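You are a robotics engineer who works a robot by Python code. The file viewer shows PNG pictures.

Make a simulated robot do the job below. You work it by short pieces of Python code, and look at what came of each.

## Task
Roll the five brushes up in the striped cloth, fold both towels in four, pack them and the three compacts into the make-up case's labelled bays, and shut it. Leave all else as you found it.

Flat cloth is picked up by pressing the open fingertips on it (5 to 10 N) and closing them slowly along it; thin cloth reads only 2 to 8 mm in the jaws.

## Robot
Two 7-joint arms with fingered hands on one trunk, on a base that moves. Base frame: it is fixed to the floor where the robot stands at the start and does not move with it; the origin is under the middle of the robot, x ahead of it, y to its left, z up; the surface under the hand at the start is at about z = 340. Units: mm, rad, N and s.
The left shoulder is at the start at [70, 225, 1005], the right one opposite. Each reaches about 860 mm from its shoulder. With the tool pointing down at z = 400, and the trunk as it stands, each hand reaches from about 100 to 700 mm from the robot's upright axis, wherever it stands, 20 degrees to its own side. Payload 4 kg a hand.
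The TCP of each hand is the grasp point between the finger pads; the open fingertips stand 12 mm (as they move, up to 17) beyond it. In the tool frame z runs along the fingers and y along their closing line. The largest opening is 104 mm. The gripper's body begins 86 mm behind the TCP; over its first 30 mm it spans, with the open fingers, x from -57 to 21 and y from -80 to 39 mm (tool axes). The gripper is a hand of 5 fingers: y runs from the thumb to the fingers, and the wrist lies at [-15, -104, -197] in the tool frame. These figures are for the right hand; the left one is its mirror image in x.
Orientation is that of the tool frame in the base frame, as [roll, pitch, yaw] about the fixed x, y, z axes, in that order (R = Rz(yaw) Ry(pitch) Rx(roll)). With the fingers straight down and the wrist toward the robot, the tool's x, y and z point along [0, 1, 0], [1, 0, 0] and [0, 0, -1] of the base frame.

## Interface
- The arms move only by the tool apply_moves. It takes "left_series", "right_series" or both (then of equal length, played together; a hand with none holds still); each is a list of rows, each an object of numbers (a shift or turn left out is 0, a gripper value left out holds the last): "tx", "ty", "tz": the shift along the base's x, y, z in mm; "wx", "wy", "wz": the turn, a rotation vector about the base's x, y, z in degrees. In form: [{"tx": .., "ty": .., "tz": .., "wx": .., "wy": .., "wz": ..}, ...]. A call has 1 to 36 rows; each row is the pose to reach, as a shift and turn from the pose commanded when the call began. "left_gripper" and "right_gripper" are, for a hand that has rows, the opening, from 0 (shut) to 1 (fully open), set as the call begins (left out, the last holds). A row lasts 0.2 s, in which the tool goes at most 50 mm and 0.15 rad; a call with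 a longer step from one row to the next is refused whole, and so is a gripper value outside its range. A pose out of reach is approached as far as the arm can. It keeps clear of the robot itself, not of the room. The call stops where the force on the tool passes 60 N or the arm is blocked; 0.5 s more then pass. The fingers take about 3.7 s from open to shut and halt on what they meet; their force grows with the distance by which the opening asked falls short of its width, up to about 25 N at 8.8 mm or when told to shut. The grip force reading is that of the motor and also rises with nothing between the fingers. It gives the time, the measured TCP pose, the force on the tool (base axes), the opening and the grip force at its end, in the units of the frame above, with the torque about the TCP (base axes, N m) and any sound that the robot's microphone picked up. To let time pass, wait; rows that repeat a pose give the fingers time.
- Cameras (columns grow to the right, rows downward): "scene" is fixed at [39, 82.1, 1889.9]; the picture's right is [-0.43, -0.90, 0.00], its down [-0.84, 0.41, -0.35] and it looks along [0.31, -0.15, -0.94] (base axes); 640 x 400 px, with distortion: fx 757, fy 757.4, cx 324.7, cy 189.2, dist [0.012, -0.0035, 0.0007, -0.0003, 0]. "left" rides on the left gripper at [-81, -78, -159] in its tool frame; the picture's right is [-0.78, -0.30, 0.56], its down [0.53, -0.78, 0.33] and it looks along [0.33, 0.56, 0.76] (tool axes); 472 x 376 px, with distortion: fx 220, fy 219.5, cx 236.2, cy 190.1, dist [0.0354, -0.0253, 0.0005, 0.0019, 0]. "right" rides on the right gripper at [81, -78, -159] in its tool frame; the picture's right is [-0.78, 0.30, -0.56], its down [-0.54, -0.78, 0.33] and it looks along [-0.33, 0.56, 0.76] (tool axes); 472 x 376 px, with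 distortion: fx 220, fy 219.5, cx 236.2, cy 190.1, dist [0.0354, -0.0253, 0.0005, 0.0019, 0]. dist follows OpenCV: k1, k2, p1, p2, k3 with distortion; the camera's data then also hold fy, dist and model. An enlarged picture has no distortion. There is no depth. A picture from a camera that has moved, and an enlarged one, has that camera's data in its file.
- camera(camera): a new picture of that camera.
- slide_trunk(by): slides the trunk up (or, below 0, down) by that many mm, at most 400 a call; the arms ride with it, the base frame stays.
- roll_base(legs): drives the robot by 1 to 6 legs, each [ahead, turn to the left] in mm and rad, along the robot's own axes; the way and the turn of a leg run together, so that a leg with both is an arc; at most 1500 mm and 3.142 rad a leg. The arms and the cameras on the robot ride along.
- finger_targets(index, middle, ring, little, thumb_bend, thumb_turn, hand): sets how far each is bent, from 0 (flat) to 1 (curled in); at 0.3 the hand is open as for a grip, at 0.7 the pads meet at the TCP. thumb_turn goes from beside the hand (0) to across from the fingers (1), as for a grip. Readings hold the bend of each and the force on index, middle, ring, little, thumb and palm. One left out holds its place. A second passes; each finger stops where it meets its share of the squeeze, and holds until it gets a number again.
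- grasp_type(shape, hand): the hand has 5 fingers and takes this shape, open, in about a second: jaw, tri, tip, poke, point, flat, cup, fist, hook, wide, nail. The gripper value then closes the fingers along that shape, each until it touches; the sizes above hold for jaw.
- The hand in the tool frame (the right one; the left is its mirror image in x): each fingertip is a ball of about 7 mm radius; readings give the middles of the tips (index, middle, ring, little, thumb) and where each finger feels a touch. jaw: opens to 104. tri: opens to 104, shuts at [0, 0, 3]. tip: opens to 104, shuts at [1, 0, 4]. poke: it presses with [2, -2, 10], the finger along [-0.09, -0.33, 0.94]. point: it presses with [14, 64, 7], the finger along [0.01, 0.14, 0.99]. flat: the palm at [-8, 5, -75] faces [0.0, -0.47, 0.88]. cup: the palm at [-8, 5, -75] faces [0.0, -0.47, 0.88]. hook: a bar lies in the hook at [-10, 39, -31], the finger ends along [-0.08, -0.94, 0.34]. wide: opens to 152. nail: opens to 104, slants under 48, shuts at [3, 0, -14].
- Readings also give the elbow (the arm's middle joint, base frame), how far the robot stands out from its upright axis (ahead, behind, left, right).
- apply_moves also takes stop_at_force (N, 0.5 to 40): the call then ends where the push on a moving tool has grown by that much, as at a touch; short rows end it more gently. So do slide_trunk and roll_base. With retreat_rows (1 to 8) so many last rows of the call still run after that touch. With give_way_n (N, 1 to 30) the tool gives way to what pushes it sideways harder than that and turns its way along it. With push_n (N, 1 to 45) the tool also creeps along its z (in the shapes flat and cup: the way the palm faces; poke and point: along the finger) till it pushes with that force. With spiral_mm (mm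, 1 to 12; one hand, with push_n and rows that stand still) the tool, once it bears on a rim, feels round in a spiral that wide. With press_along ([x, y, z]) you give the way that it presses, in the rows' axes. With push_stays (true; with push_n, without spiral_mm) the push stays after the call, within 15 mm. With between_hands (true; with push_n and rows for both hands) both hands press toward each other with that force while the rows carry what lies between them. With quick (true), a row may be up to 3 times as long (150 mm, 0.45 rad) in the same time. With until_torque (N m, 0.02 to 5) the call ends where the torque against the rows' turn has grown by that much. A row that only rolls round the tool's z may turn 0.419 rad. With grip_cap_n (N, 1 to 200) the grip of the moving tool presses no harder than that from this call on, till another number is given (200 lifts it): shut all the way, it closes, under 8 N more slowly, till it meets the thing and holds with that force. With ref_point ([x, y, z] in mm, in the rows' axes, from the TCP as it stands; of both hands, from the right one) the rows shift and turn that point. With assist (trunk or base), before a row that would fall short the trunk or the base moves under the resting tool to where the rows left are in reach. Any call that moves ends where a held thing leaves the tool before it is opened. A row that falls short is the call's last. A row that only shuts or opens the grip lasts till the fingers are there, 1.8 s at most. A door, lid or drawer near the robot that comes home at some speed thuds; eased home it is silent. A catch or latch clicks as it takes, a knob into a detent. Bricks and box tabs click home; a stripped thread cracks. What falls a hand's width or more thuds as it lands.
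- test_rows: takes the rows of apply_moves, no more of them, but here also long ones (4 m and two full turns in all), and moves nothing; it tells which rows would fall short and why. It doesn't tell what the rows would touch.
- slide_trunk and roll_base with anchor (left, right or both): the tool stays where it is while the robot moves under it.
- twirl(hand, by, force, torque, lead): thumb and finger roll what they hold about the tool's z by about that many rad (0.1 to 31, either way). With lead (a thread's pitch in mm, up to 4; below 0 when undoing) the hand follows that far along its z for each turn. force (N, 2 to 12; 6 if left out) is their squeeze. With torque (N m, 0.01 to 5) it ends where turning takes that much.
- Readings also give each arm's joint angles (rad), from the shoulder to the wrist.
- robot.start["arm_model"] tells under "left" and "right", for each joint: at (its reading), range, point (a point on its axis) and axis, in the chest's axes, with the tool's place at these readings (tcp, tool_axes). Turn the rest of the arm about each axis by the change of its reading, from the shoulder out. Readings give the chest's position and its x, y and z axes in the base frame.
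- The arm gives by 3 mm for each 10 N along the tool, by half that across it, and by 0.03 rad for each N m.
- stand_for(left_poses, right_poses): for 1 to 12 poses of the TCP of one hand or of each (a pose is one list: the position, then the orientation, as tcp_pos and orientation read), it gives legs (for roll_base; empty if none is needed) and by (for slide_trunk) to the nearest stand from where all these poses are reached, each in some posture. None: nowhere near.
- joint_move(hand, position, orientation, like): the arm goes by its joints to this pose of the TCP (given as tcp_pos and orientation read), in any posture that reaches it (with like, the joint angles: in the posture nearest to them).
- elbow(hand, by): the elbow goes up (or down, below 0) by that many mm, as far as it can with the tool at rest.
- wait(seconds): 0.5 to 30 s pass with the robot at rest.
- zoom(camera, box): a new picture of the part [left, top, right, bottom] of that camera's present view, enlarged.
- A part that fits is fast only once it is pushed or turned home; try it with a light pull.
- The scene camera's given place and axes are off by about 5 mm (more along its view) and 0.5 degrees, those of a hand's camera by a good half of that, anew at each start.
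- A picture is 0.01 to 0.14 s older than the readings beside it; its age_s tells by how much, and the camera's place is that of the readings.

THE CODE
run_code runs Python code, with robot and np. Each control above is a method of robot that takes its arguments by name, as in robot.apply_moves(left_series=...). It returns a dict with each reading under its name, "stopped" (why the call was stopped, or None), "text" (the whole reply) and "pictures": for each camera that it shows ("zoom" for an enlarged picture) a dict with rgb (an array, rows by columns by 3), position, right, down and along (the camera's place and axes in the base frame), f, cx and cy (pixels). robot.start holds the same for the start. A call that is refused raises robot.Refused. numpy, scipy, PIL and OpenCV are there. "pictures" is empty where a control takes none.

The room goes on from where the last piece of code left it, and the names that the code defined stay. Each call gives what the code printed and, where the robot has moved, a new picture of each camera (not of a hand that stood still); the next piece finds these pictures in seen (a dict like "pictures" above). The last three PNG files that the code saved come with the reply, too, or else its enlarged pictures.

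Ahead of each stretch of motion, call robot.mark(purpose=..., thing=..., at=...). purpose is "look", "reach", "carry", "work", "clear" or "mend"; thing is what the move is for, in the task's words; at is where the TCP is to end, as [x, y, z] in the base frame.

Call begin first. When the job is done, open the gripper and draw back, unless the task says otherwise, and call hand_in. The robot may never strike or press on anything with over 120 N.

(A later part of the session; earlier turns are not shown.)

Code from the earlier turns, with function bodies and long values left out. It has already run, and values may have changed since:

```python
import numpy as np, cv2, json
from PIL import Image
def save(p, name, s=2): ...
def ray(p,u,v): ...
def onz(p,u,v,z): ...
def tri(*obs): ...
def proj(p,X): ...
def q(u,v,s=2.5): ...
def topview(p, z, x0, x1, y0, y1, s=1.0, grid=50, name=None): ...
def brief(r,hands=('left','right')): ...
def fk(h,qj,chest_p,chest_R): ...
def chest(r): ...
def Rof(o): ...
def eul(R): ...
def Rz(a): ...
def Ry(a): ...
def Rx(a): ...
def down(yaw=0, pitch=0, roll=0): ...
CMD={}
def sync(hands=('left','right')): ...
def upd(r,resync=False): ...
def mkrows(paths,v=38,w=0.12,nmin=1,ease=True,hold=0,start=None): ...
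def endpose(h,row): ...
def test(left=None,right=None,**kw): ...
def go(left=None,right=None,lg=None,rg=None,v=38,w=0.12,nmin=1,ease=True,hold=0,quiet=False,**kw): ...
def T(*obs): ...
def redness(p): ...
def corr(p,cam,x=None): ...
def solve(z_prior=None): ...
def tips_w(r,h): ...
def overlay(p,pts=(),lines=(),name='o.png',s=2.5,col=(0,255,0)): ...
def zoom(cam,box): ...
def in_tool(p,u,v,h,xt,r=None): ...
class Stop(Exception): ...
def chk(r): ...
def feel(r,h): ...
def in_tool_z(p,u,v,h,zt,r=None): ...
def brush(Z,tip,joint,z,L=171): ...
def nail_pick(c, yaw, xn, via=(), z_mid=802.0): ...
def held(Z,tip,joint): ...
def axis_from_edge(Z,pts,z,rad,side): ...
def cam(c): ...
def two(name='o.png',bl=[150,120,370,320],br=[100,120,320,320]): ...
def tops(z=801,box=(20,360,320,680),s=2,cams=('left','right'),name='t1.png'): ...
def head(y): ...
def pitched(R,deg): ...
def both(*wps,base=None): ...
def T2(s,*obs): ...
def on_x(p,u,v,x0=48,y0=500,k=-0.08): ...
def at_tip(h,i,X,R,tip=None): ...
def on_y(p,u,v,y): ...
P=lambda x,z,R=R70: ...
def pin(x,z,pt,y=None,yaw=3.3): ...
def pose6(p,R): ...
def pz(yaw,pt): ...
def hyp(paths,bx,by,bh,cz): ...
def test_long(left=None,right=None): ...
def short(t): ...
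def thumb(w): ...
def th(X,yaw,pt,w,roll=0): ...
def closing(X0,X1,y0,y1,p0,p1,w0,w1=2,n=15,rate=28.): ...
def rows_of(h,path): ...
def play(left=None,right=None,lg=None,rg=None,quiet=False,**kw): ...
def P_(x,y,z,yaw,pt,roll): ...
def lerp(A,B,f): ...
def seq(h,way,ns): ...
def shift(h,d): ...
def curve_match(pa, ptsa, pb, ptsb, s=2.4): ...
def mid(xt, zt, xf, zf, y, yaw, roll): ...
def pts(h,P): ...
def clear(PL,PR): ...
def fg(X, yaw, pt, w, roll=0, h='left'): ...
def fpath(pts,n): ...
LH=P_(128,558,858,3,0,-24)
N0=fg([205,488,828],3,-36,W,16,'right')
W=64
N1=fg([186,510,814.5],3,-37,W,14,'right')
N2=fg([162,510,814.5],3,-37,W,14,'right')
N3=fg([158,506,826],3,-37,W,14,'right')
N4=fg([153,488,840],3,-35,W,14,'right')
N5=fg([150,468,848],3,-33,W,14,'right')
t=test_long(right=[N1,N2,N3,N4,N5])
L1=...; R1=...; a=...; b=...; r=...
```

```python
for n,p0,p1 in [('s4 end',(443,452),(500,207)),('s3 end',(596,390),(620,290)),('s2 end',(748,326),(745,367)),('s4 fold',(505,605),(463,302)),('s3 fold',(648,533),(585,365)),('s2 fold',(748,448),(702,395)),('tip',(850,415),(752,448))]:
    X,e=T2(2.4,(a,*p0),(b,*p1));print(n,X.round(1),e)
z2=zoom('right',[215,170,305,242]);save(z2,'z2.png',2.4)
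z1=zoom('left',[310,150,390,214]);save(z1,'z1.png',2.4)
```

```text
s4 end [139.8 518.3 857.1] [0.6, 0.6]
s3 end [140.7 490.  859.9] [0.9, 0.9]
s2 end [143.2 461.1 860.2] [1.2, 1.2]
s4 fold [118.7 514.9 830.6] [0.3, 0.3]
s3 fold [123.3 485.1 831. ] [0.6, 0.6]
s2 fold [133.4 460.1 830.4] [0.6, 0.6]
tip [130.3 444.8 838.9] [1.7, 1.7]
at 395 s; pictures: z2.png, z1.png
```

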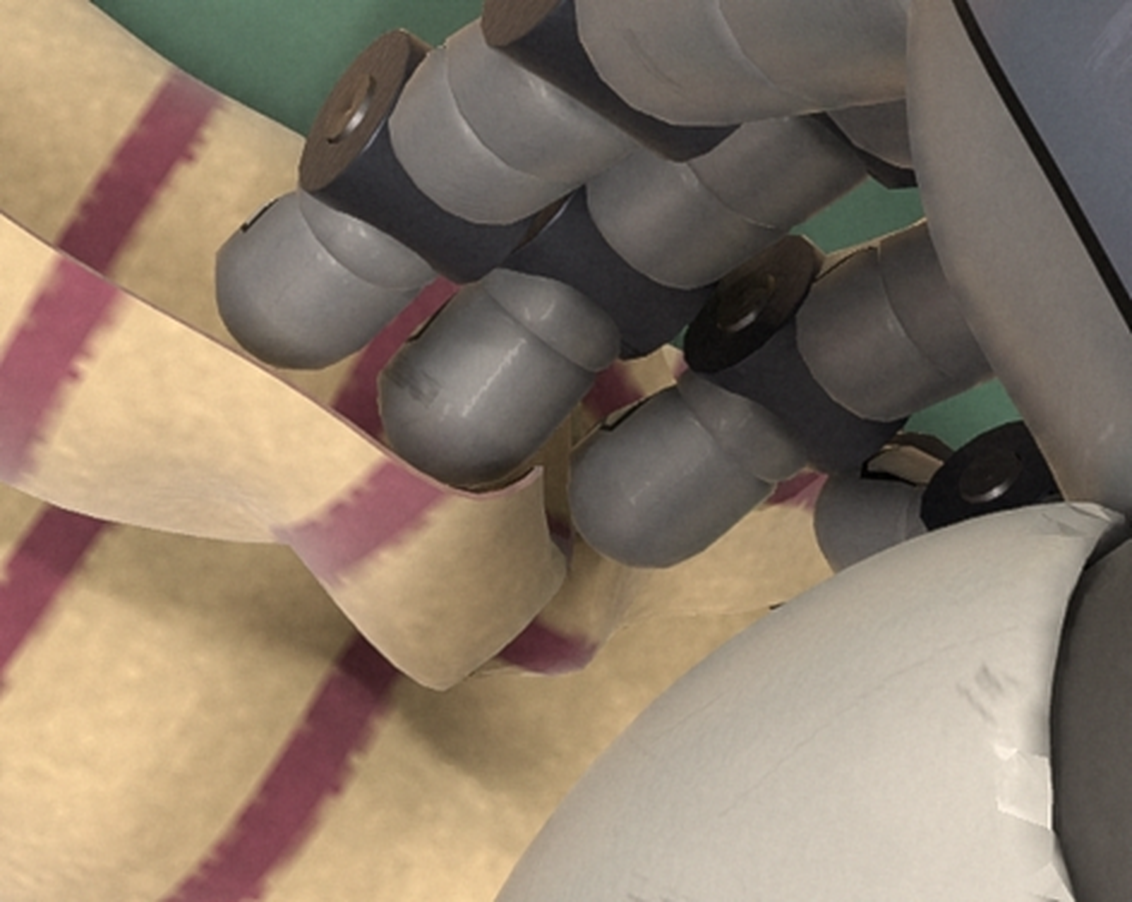

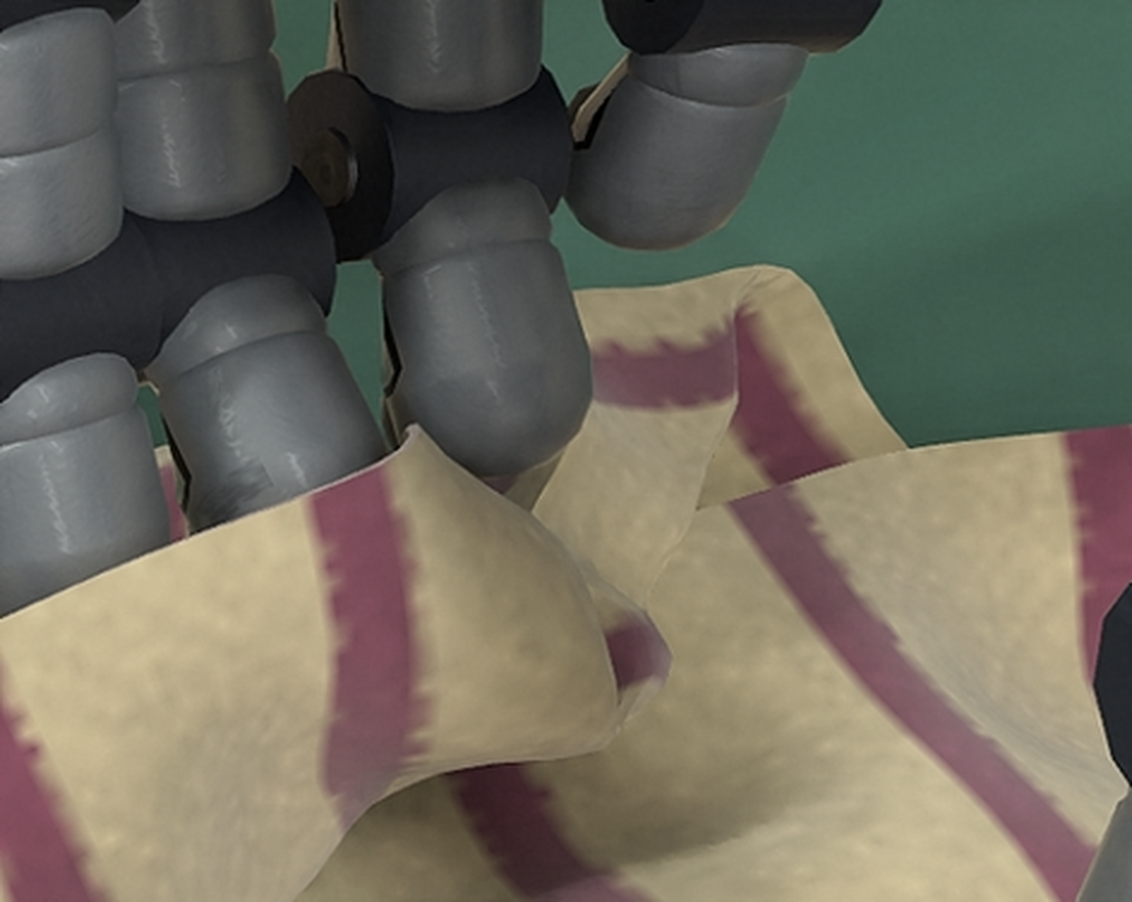

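```python
n=11
Xs=fpath([[151,468,848],[148,463,839],[146,452,838],[145,442,841],[141,440,846]],n)
rows=[]
for i in range(n):
    t=0.2*(i+1); w=max(26,64-28*t); f=(i+1)/n
    rows.append(fg(Xs[i],3,-33+7*f,w,14,'right'))
r=chk(play(right=rows,rg=26/104)); print(tips_w(r,'right').round(1))
L1=cam('left');R1=cam('right')
a=zoom('left',[210,110,430,286]);b=zoom('right',[110,130,330,306])
save(a,'l.png',2.4);save(b,'r.png',2.4)
```

```text
t 397.1 stopped: None | base [-340.9, 217.2, 0.292] chest [-343.1, 216.8, 1228.9]
  right pos [125.6, 438.6, 858.9] ori [-2.691, -0.242, 1.616] F [-0.1, -2.5, -0.2] w 27.3 gf 0.0 elbow [96.0, 64.0, 1117.0]
[[142.  448.4 849.6]
 [142.1 431.4 843.8]
 [145.4 414.8 842.9]
 [152.7 397.7 850.7]
 [105.2 436.3 865.5]]
at 397 s; pictures: scene, right, l.png, r.png
```

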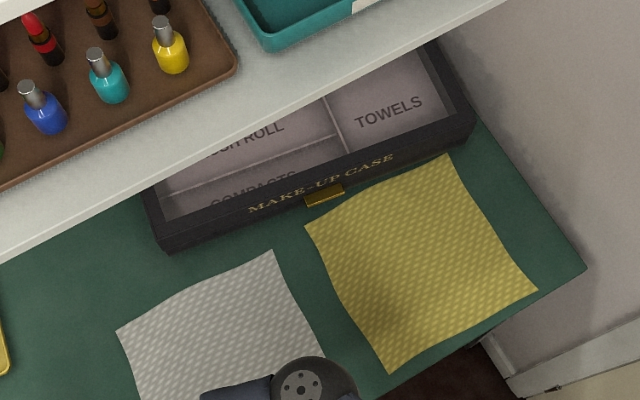

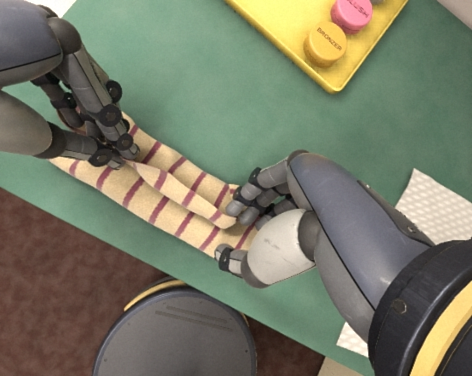

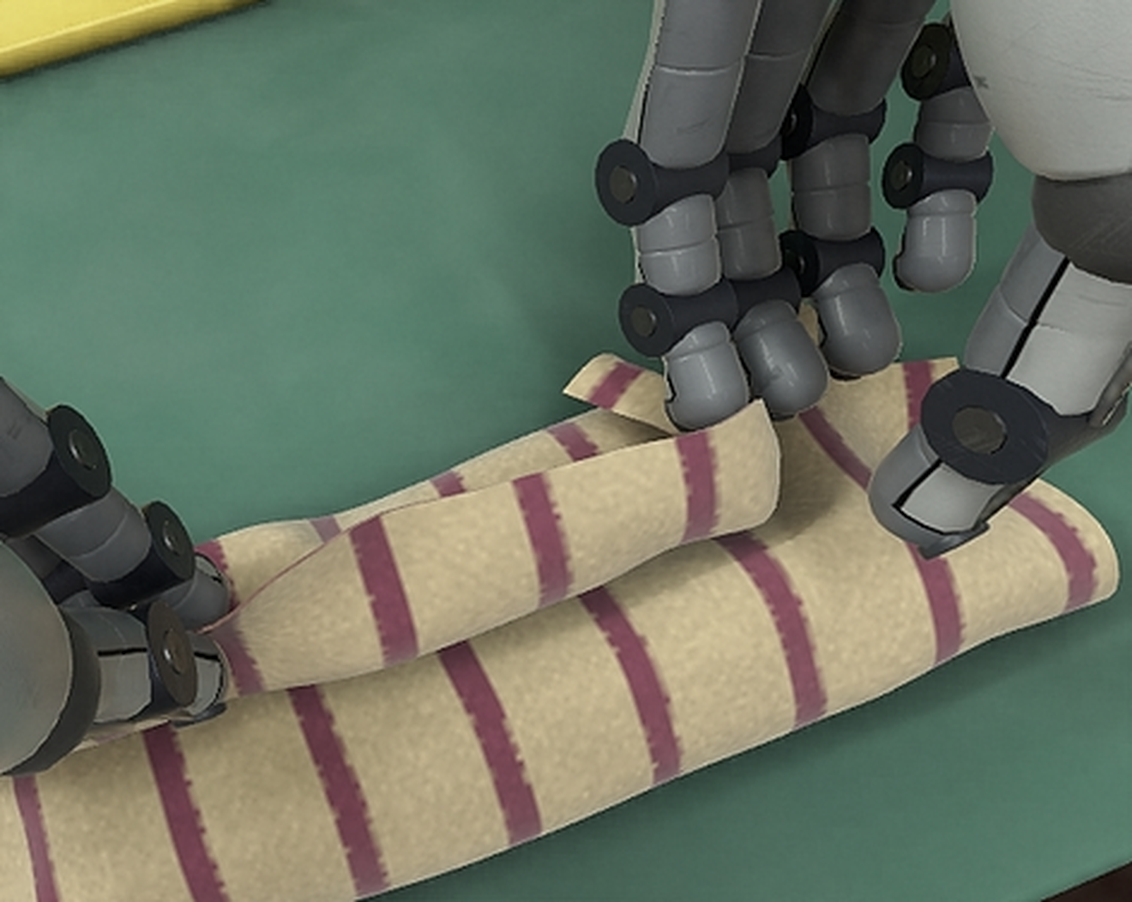

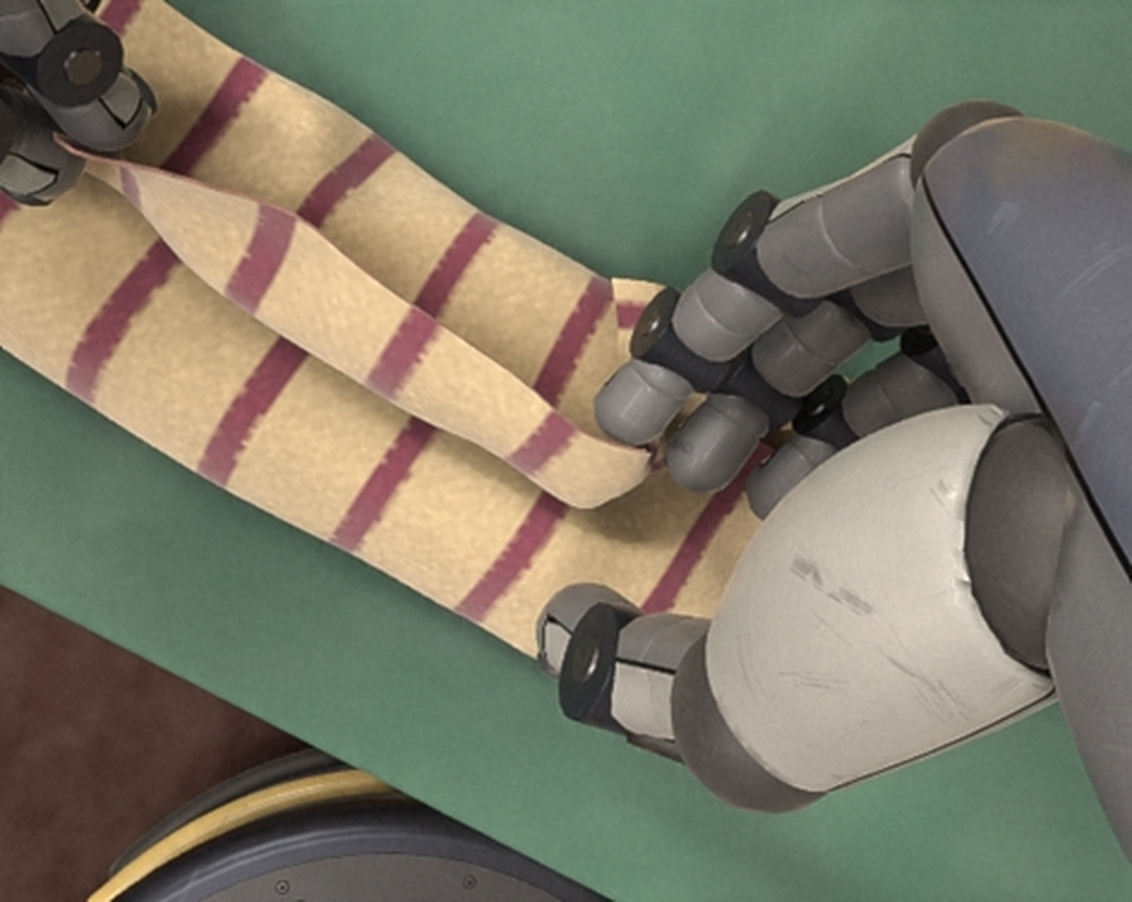

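```python
z2=zoom('right',[200,165,280,229]);save(z2,'z2.png',2.4)
z1=zoom('left',[305,160,385,224]);save(z1,'z1.png',2.4)
for n,p0,p1 in [('tip',(565,392),(612,280)),('s2 end',(693,433),(565,418)),('peak',(762,400),(648,450)),('s2 fold',(698,540),(520,466)),('s2 root',(565,425),(600,280)),('s3 end',(528,477),(428,312))]:
    X,e=T2(2.4,(a,*p0),(b,*p1));print(n,X.round(1),e)
```

```text
tip [161.8 462.4 829.2] [0.4, 0.4]
s2 end [132.5 456.8 855.5] [0.9, 0.9]
peak [136.2 441.2 851.6] [1.0, 1.0]
s2 fold [121.6 456.9 833.5] [0.8, 0.8]
s2 root [161.3 462.8 817.9] [1.9, 1.9]
s3 end [134.3 486.  855.4] [0.8, 0.8]
at 397 s; pictures: z2.png, z1.png
```

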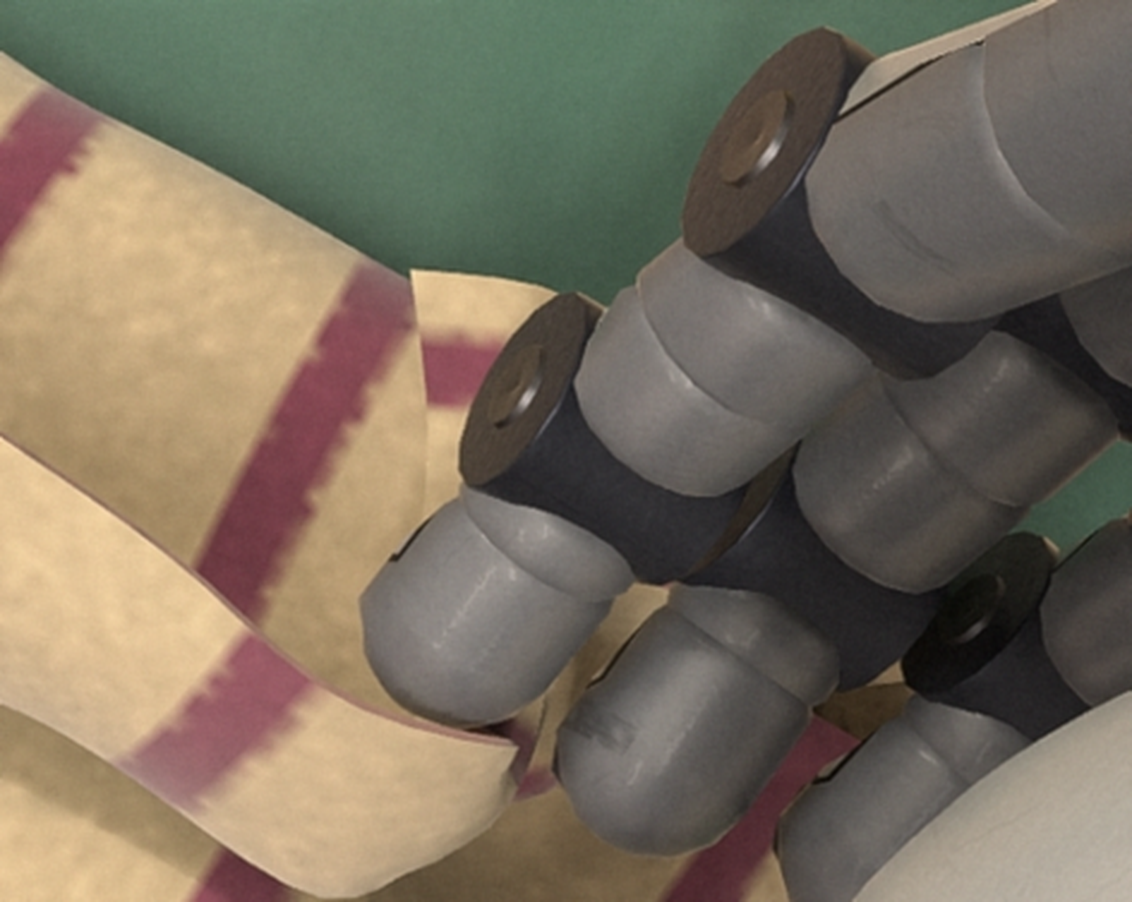

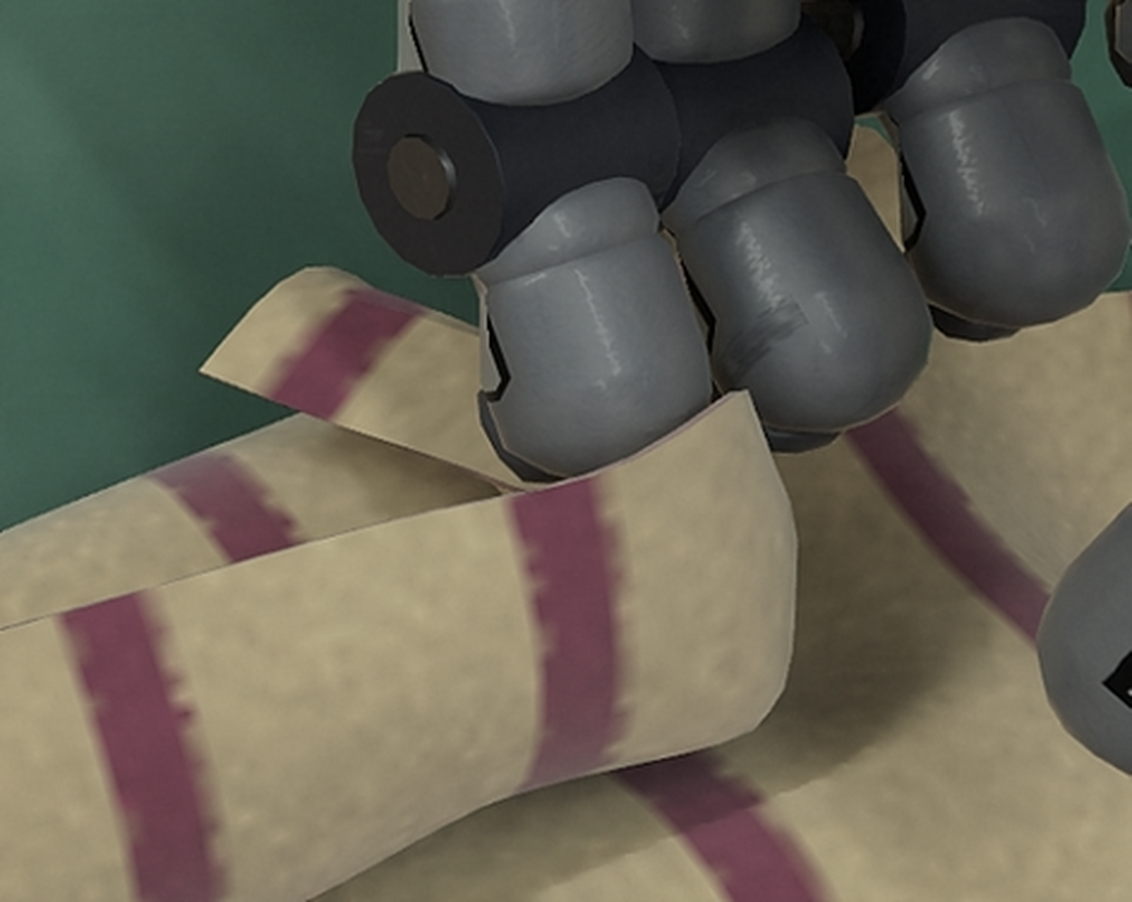

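```python
Xs=fpath([[142,440,846.7],[150,446,850],[149,462,849],[143,464,844],[137,464,843.5]],8)
rows=[fg(X,3,-26+6*(i+1)/8,27,14-3*(i+1)/8,'right') for i,X in enumerate(Xs)]
r=chk(play(right=rows)); print(tips_w(r,'right').round(1))
L1=cam('left');R1=cam('right')
a=zoom('left',[210,120,410,280]);b=zoom('right',[120,140,320,300])
save(a,'l.png',2.4);save(b,'r.png',2.4)
```

```text
t 399.3 stopped: None | base [-340.9, 217.2, 0.292] chest [-343.2, 217.0, 1228.9]
  right pos [118.8, 463.6, 854.8] ori [-2.795, -0.191, 1.618] F [-0.2, -2.1, 0.6] w 27.3 gf 0.1 elbow [90.0, 99.0, 1118.0]
[[136.2 472.7 846.8]
 [136.6 455.4 841.9]
 [139.6 438.7 842.1]
 [145.7 421.9 851.3]
 [ 97.7 461.9 859.3]]
at 399 s; pictures: scene, right, l.png, r.png
```

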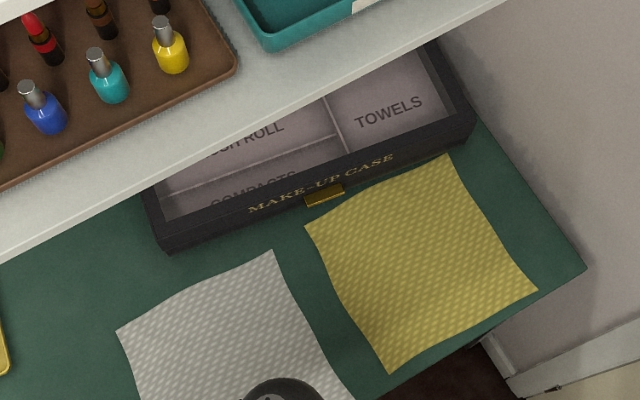

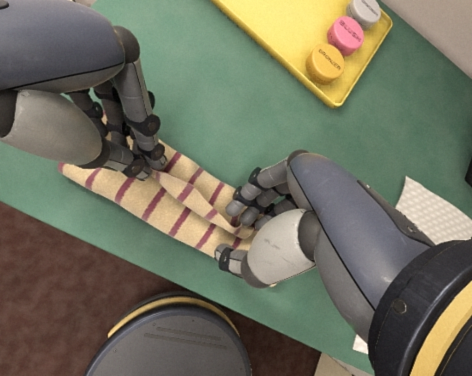

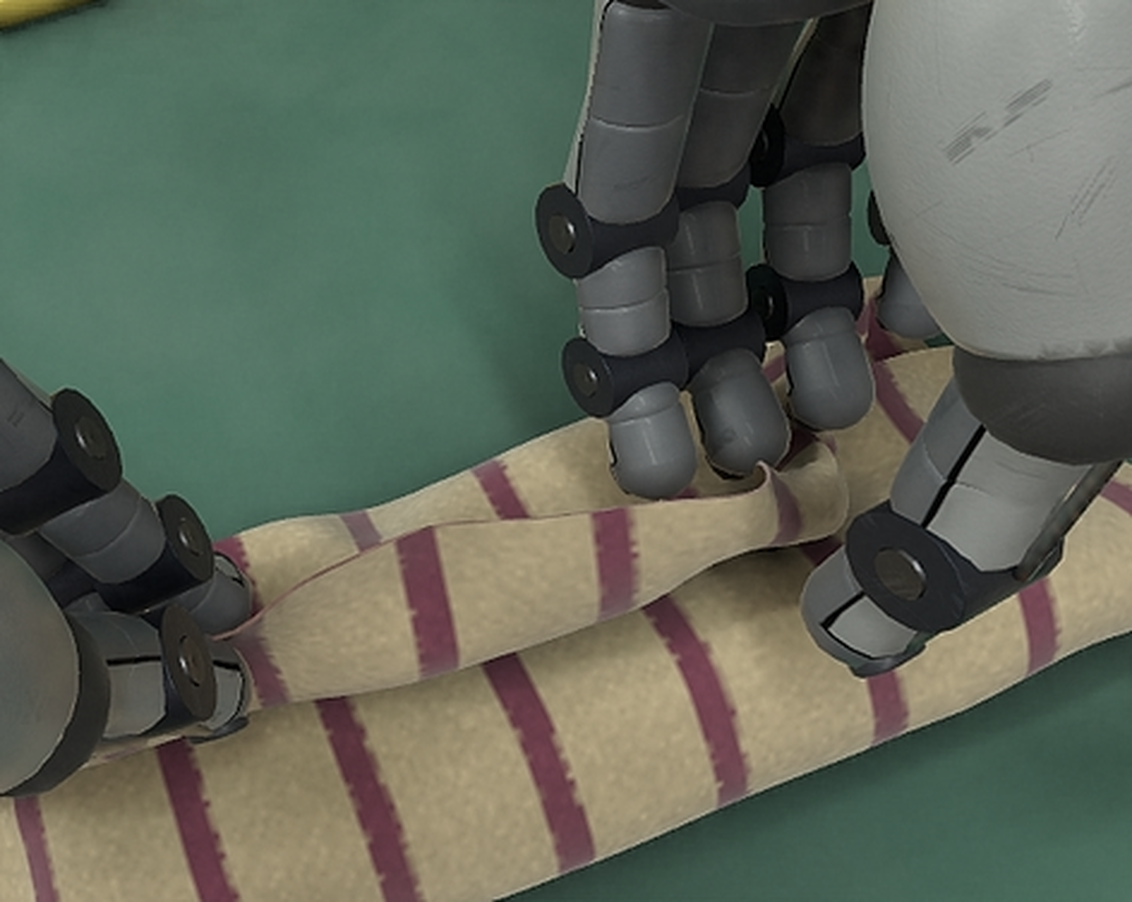

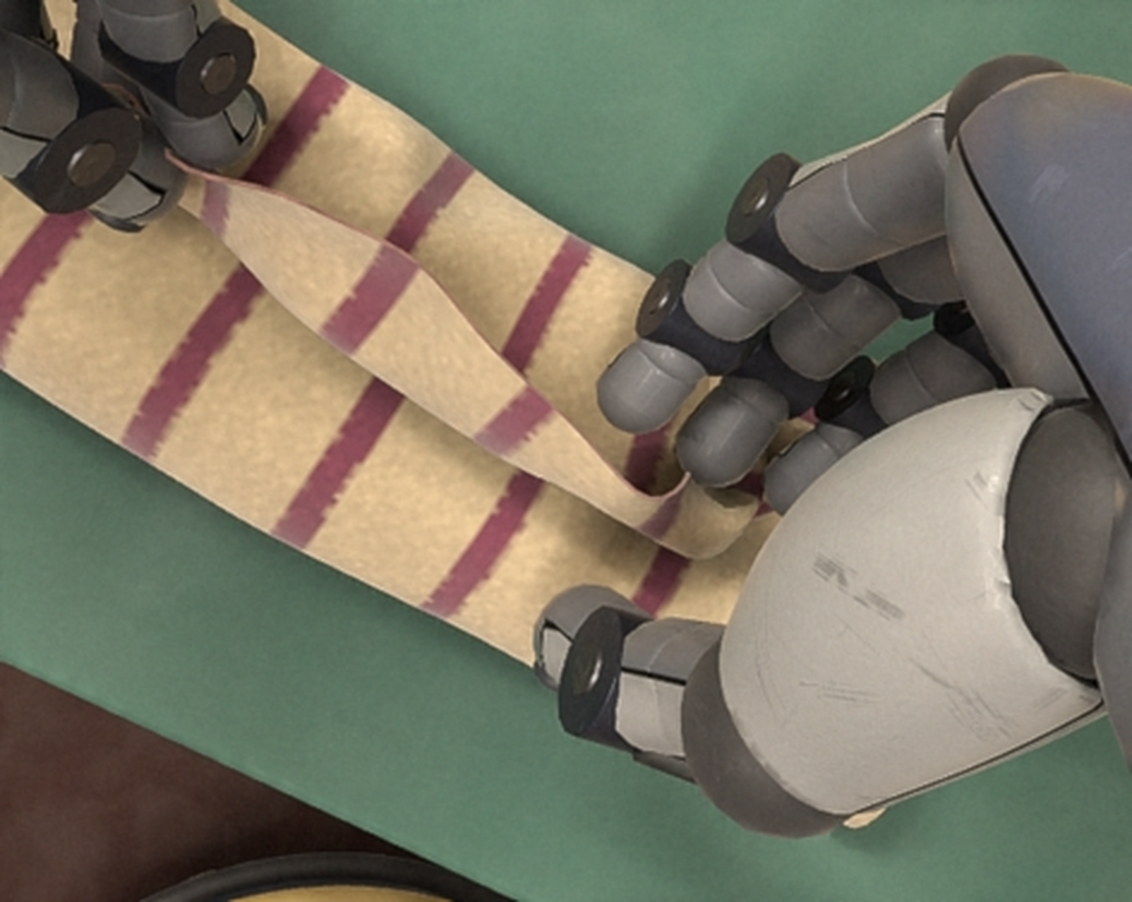

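```python
robot.mark(purpose='work',thing='striped cloth',at=[119,464,848])
E=P_(119,465,848.5,3,-6,13)
print(clear(CMD['left'],E))
rows=[lerp(CMD['right'],E,min(1,(i+1)/5)) for i in range(9)]
r=chk(play(right=rows,rg=0,grip_cap_n=14)); feel(r,'right'); print(tips_w(r,'right').round(1))
L1=cam('left');R1=cam('right')
a=zoom('left',[210,120,410,280]);b=zoom('right',[120,140,320,300])
save(a,'l.png',2.4);save(b,'r.png',2.4)
```

```text
[(42, 'cam', 'cam'), (132, 'mid', 'cam'), (139, 'cam', 'mid')]
t 401.6 stopped: None | base [-340.9, 217.2, 0.292] chest [-343.0, 217.0, 1229.4]
  right pos [119.8, 465.4, 848.9] ori [-3.038, -0.226, 1.619] F [0.9, 0.2, 1.9] w 0.0 gf 14.0 elbow [88.0, 101.0, 1115.0]
  forces [0.0, 0.1, 0.0, 0.0, 0.0, 0.0] touch None w 0.0 gf 14.0
[[122.  472.  846.1]
 [119.4 456.1 841.7]
 [120.9 438.8 841.2]
 [125.5 421.3 850.3]
 [113.6 466.  846.2]]
at 402 s; pictures: scene, right, l.png, r.png
```

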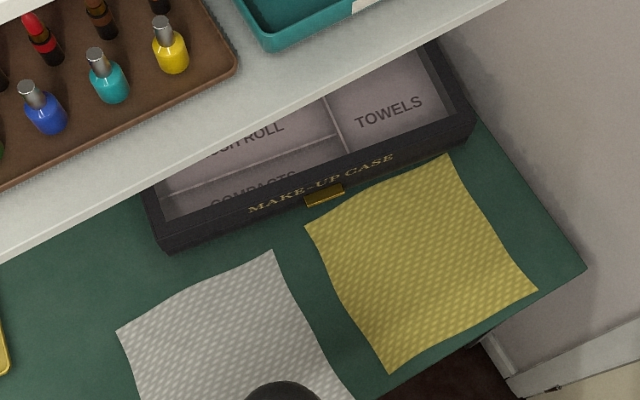

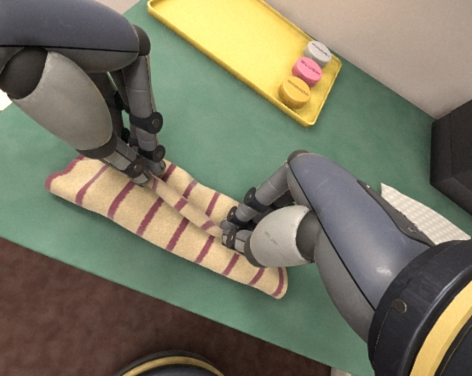

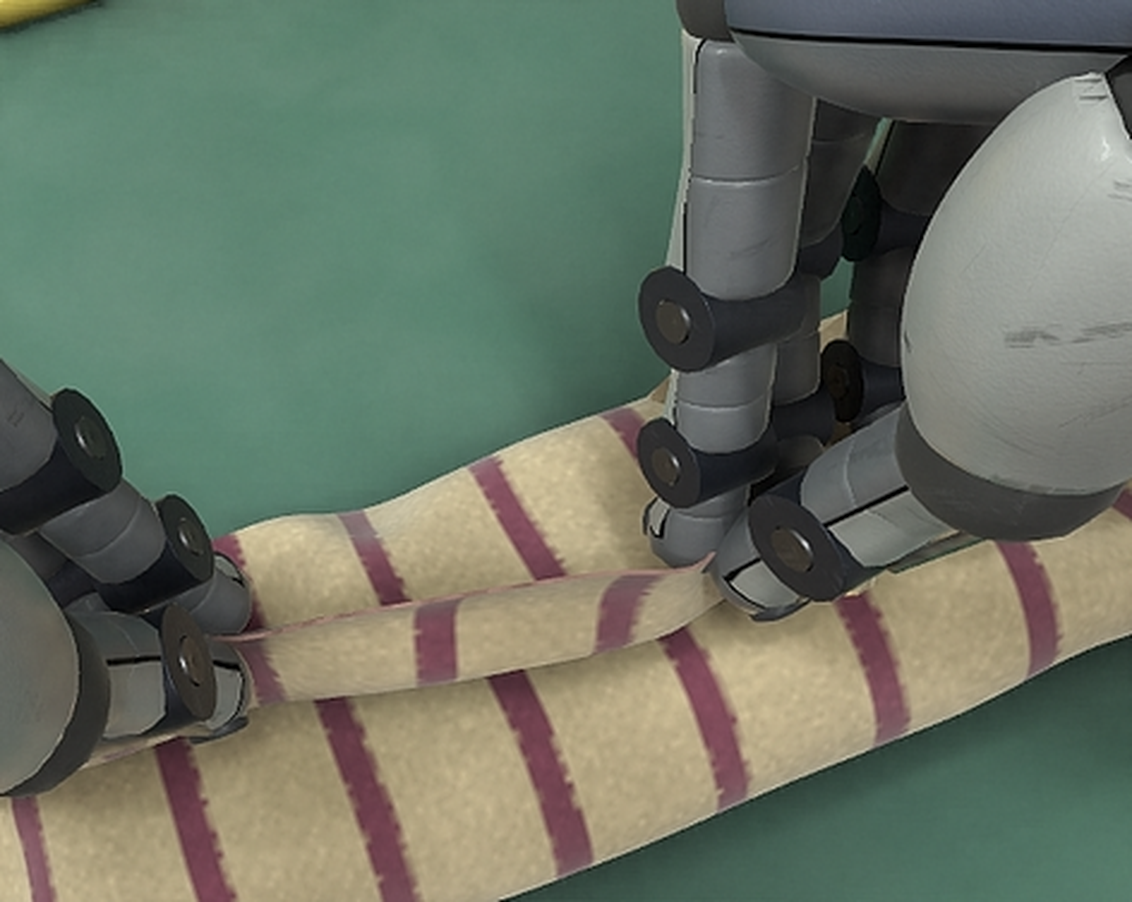

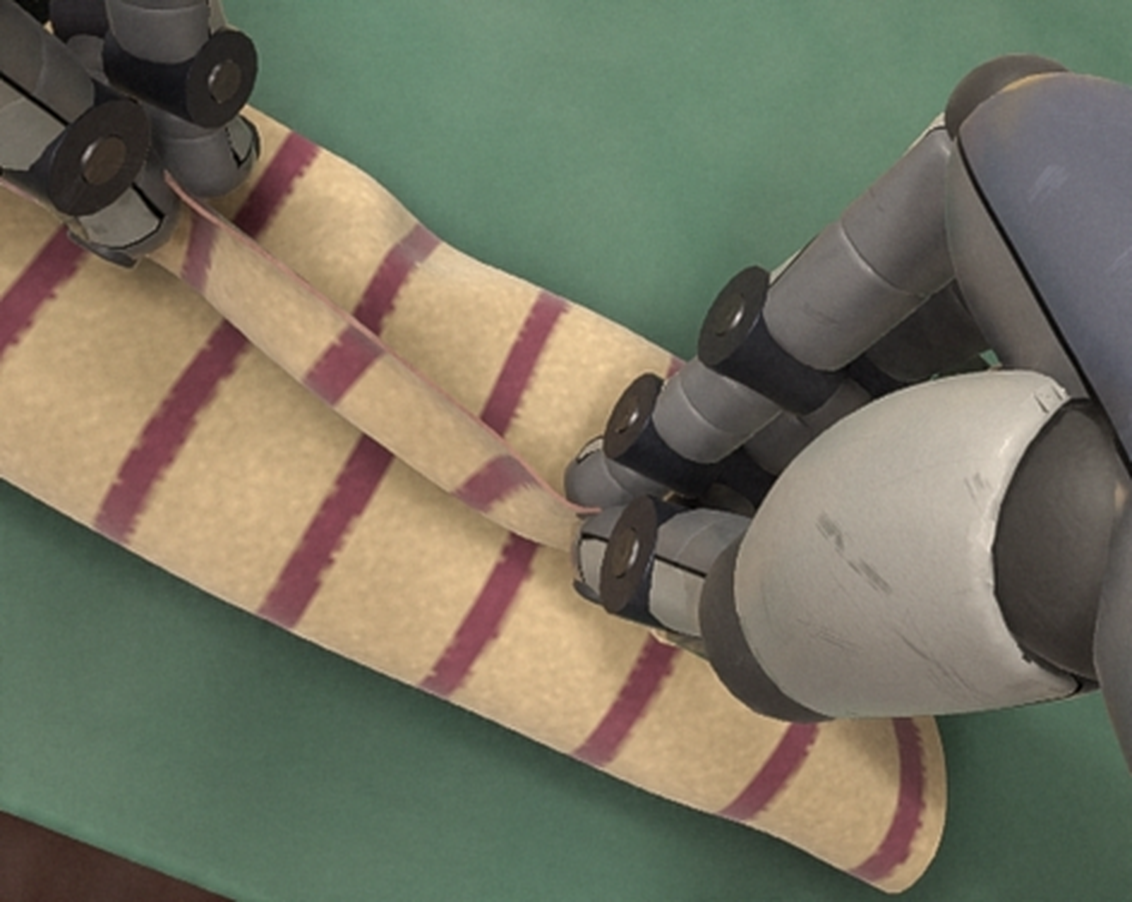

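```python
robot.mark(purpose='work',thing='striped cloth',at=[98,465,845])
wl=[P_(112,557,852,3,16,-24),P_(97,557,843,3,30,-22)]
wr=[P_(110,465,849,3,-5,17),P_(98,465,845,3,-2,17)]
lr=seq('left',wl,[3,3]);rr=seq('right',wr,[3,3])
print([clear(u,v)[0] for u,v in zip(lr,rr)])
r=chk(play(left=lr,right=rr)); print(tips_w(r,'left').round(1),tips_w(r,'right').round(1))
L1=cam('left');R1=cam('right')
save(np.hstack([L1['rgb'],R1['rgb']]),'a.png',2)
a=zoom('left',[150,140,430,364]);b=zoom('right',[40,130,320,354])
save(a,'l.png',2.4);save(b,'r.png',2.4)
```

```text
[(46, 'cam', 'cam'), (56, 'cam', 'cam'), (69, 'cam', 'cam'), (76, 'cam', 'cam'), (85, 'cam', 'cam'), (95, 'cam', 'cam')]
t 403.6 stopped: None | base [-340.9, 217.2, 0.292] chest [-343.5, 216.8, 1228.2]
  left pos [96.8, 555.9, 844.1] ori [2.609, 0.383, 1.616] F [1.8, -4.7, -0.9] w 0.0 gf 14.2 elbow [-393.0, 681.0, 995.0]
  right pos [98.0, 465.2, 845.4] ori [-3.107, -0.297, 1.617] F [1.6, -0.6, 1.8] w 0.0 gf 14.3 elbow [85.0, 96.0, 1103.0]
[[102.2 549.8 845. ]
 [ 99.9 565.2 837.3]
 [ 95.3 582.2 834.2]
 [ 90.8 599.2 839.3]
 [ 92.2 553.3 836.8]] [[101.2 471.3 843.2]
 [ 98.7 456.9 838.3]
 [ 99.2 439.2 835.9]
 [102.8 421.  843.9]
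 [ 91.6 465.  842.8]]
at 404 s; pictures: scene, right, left, a.png, l.png, r.png
```

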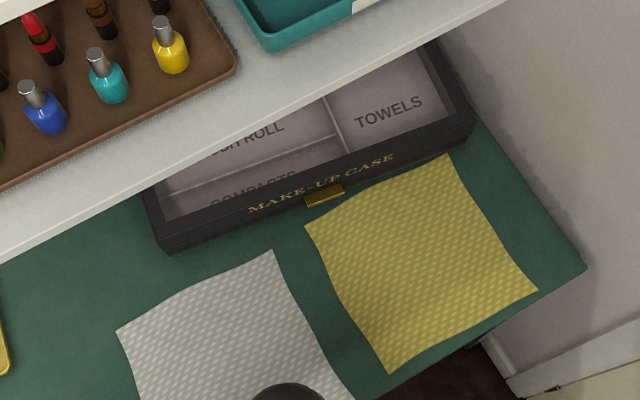

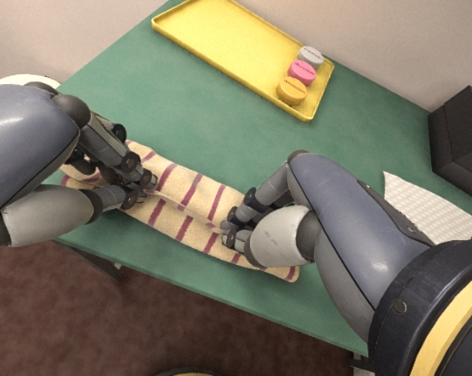

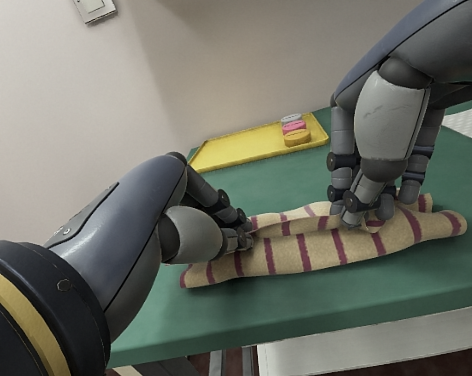

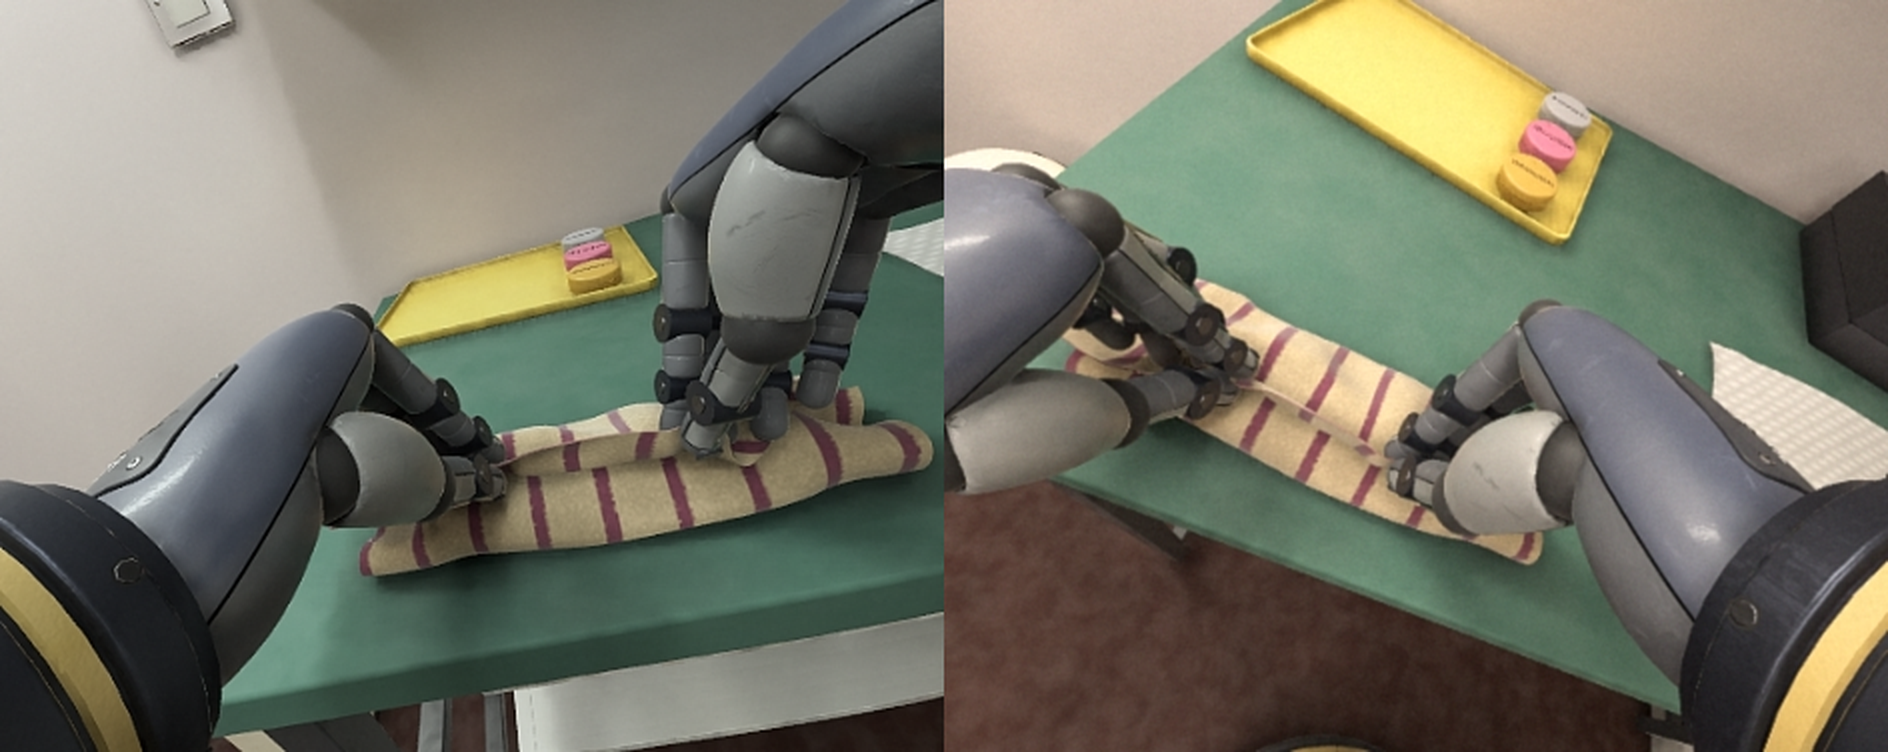

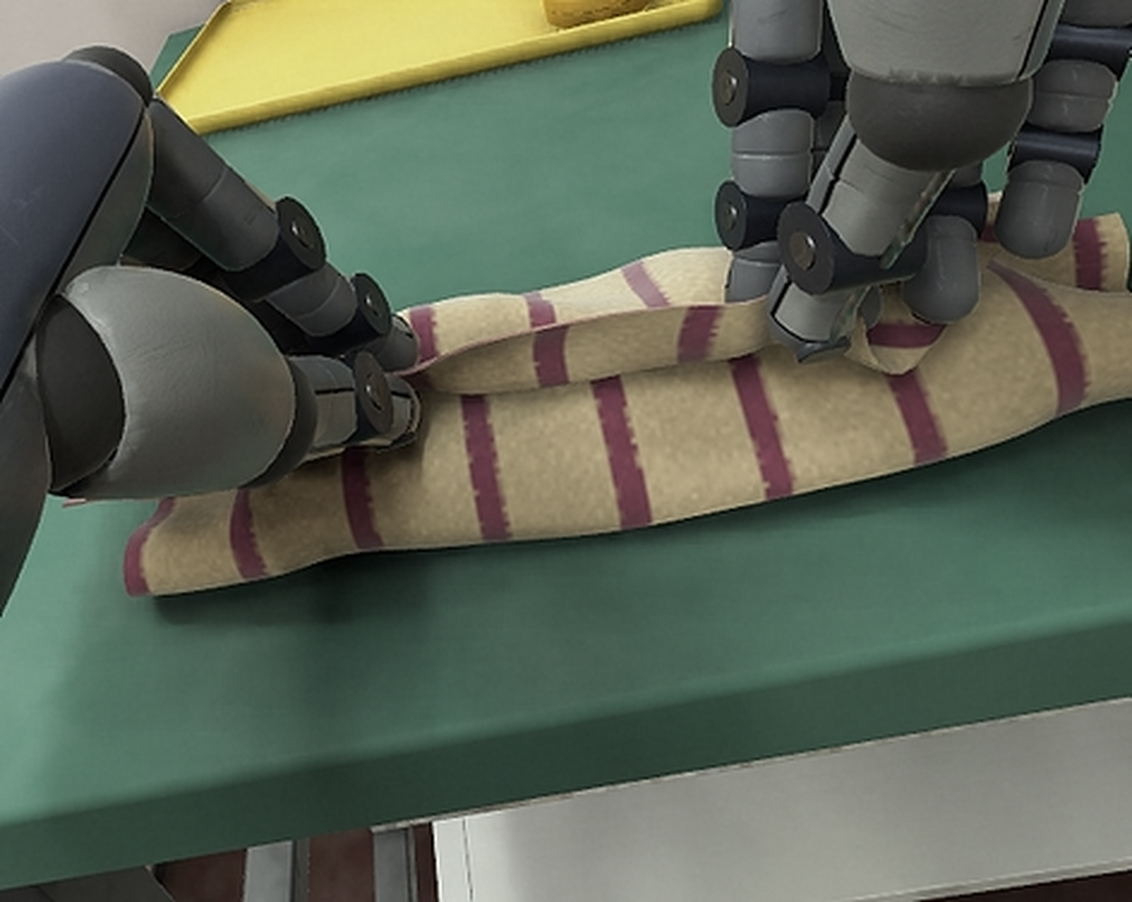

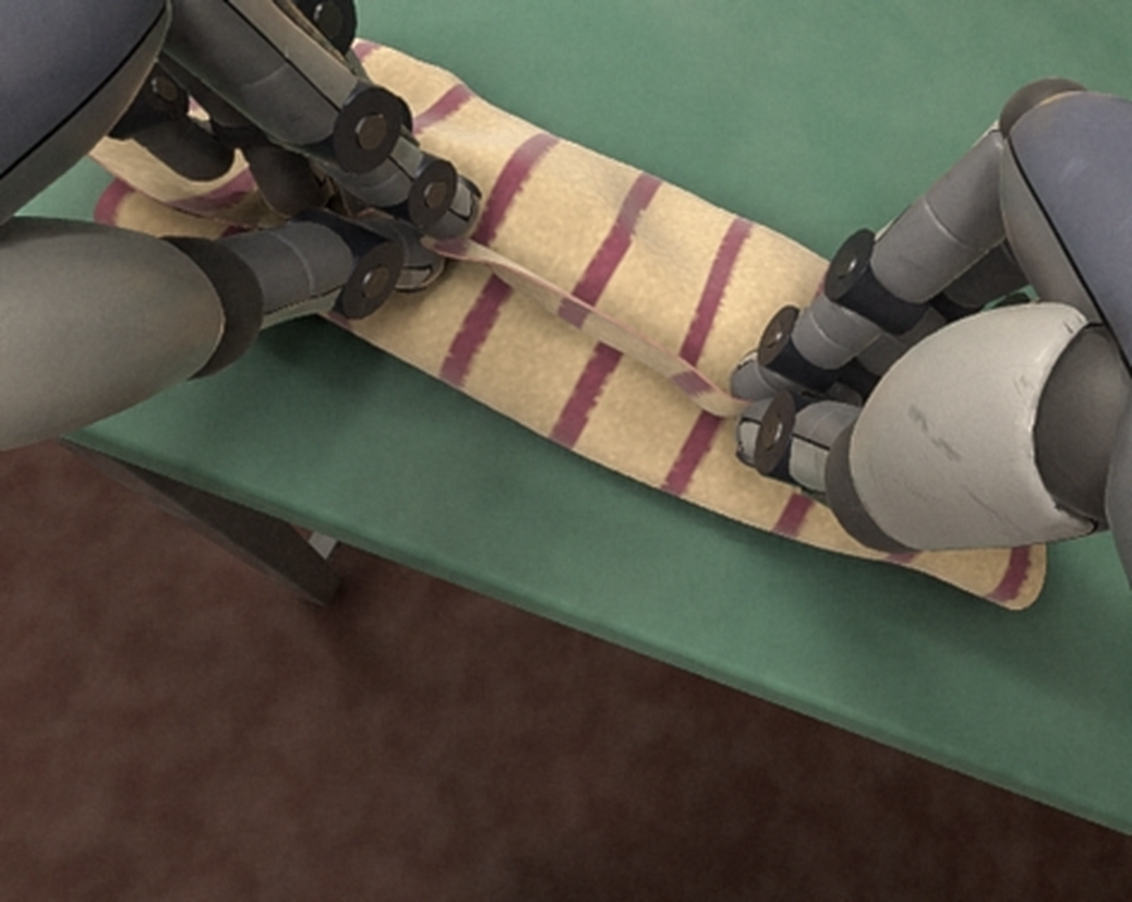

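```python
for n,p0,p1 in [('s4 end',(551,327),(578,303)),('s3 end',(703,307),(698,375)),('s4 fold',(552,387),(565,322)),('s3 fold',(693,362),(683,392)),('s4 near',(635,527),(563,445)),('s5 near',(495,540),(452,385))]:
    X,e=T2(2.4,(a,*p0),(b,*p1));print(n,X.round(1),e)
Image.fromarray(topview(R1,815,40,200,370,660,4)).save('t1.png'); print(R1['position'])
```

```text
s4 end [ 96.  512.9 847.4] [0.8, 0.8]
s3 end [ 93.9 483.6 847. ] [1.1, 1.1]
s4 fold [ 98.1 515.6 829.2] [0.6, 0.6]
s3 fold [ 95.  485.5 831.9] [0.1, 0.1]
s4 near [ 80.5 504.6 802.4] [0.1, 0.1]
s5 near [ 81.2 534.5 803.6] [0.1, 0.1]
[  24.1  491.6 1021.4]
at 404 s; pictures: t1.png
```

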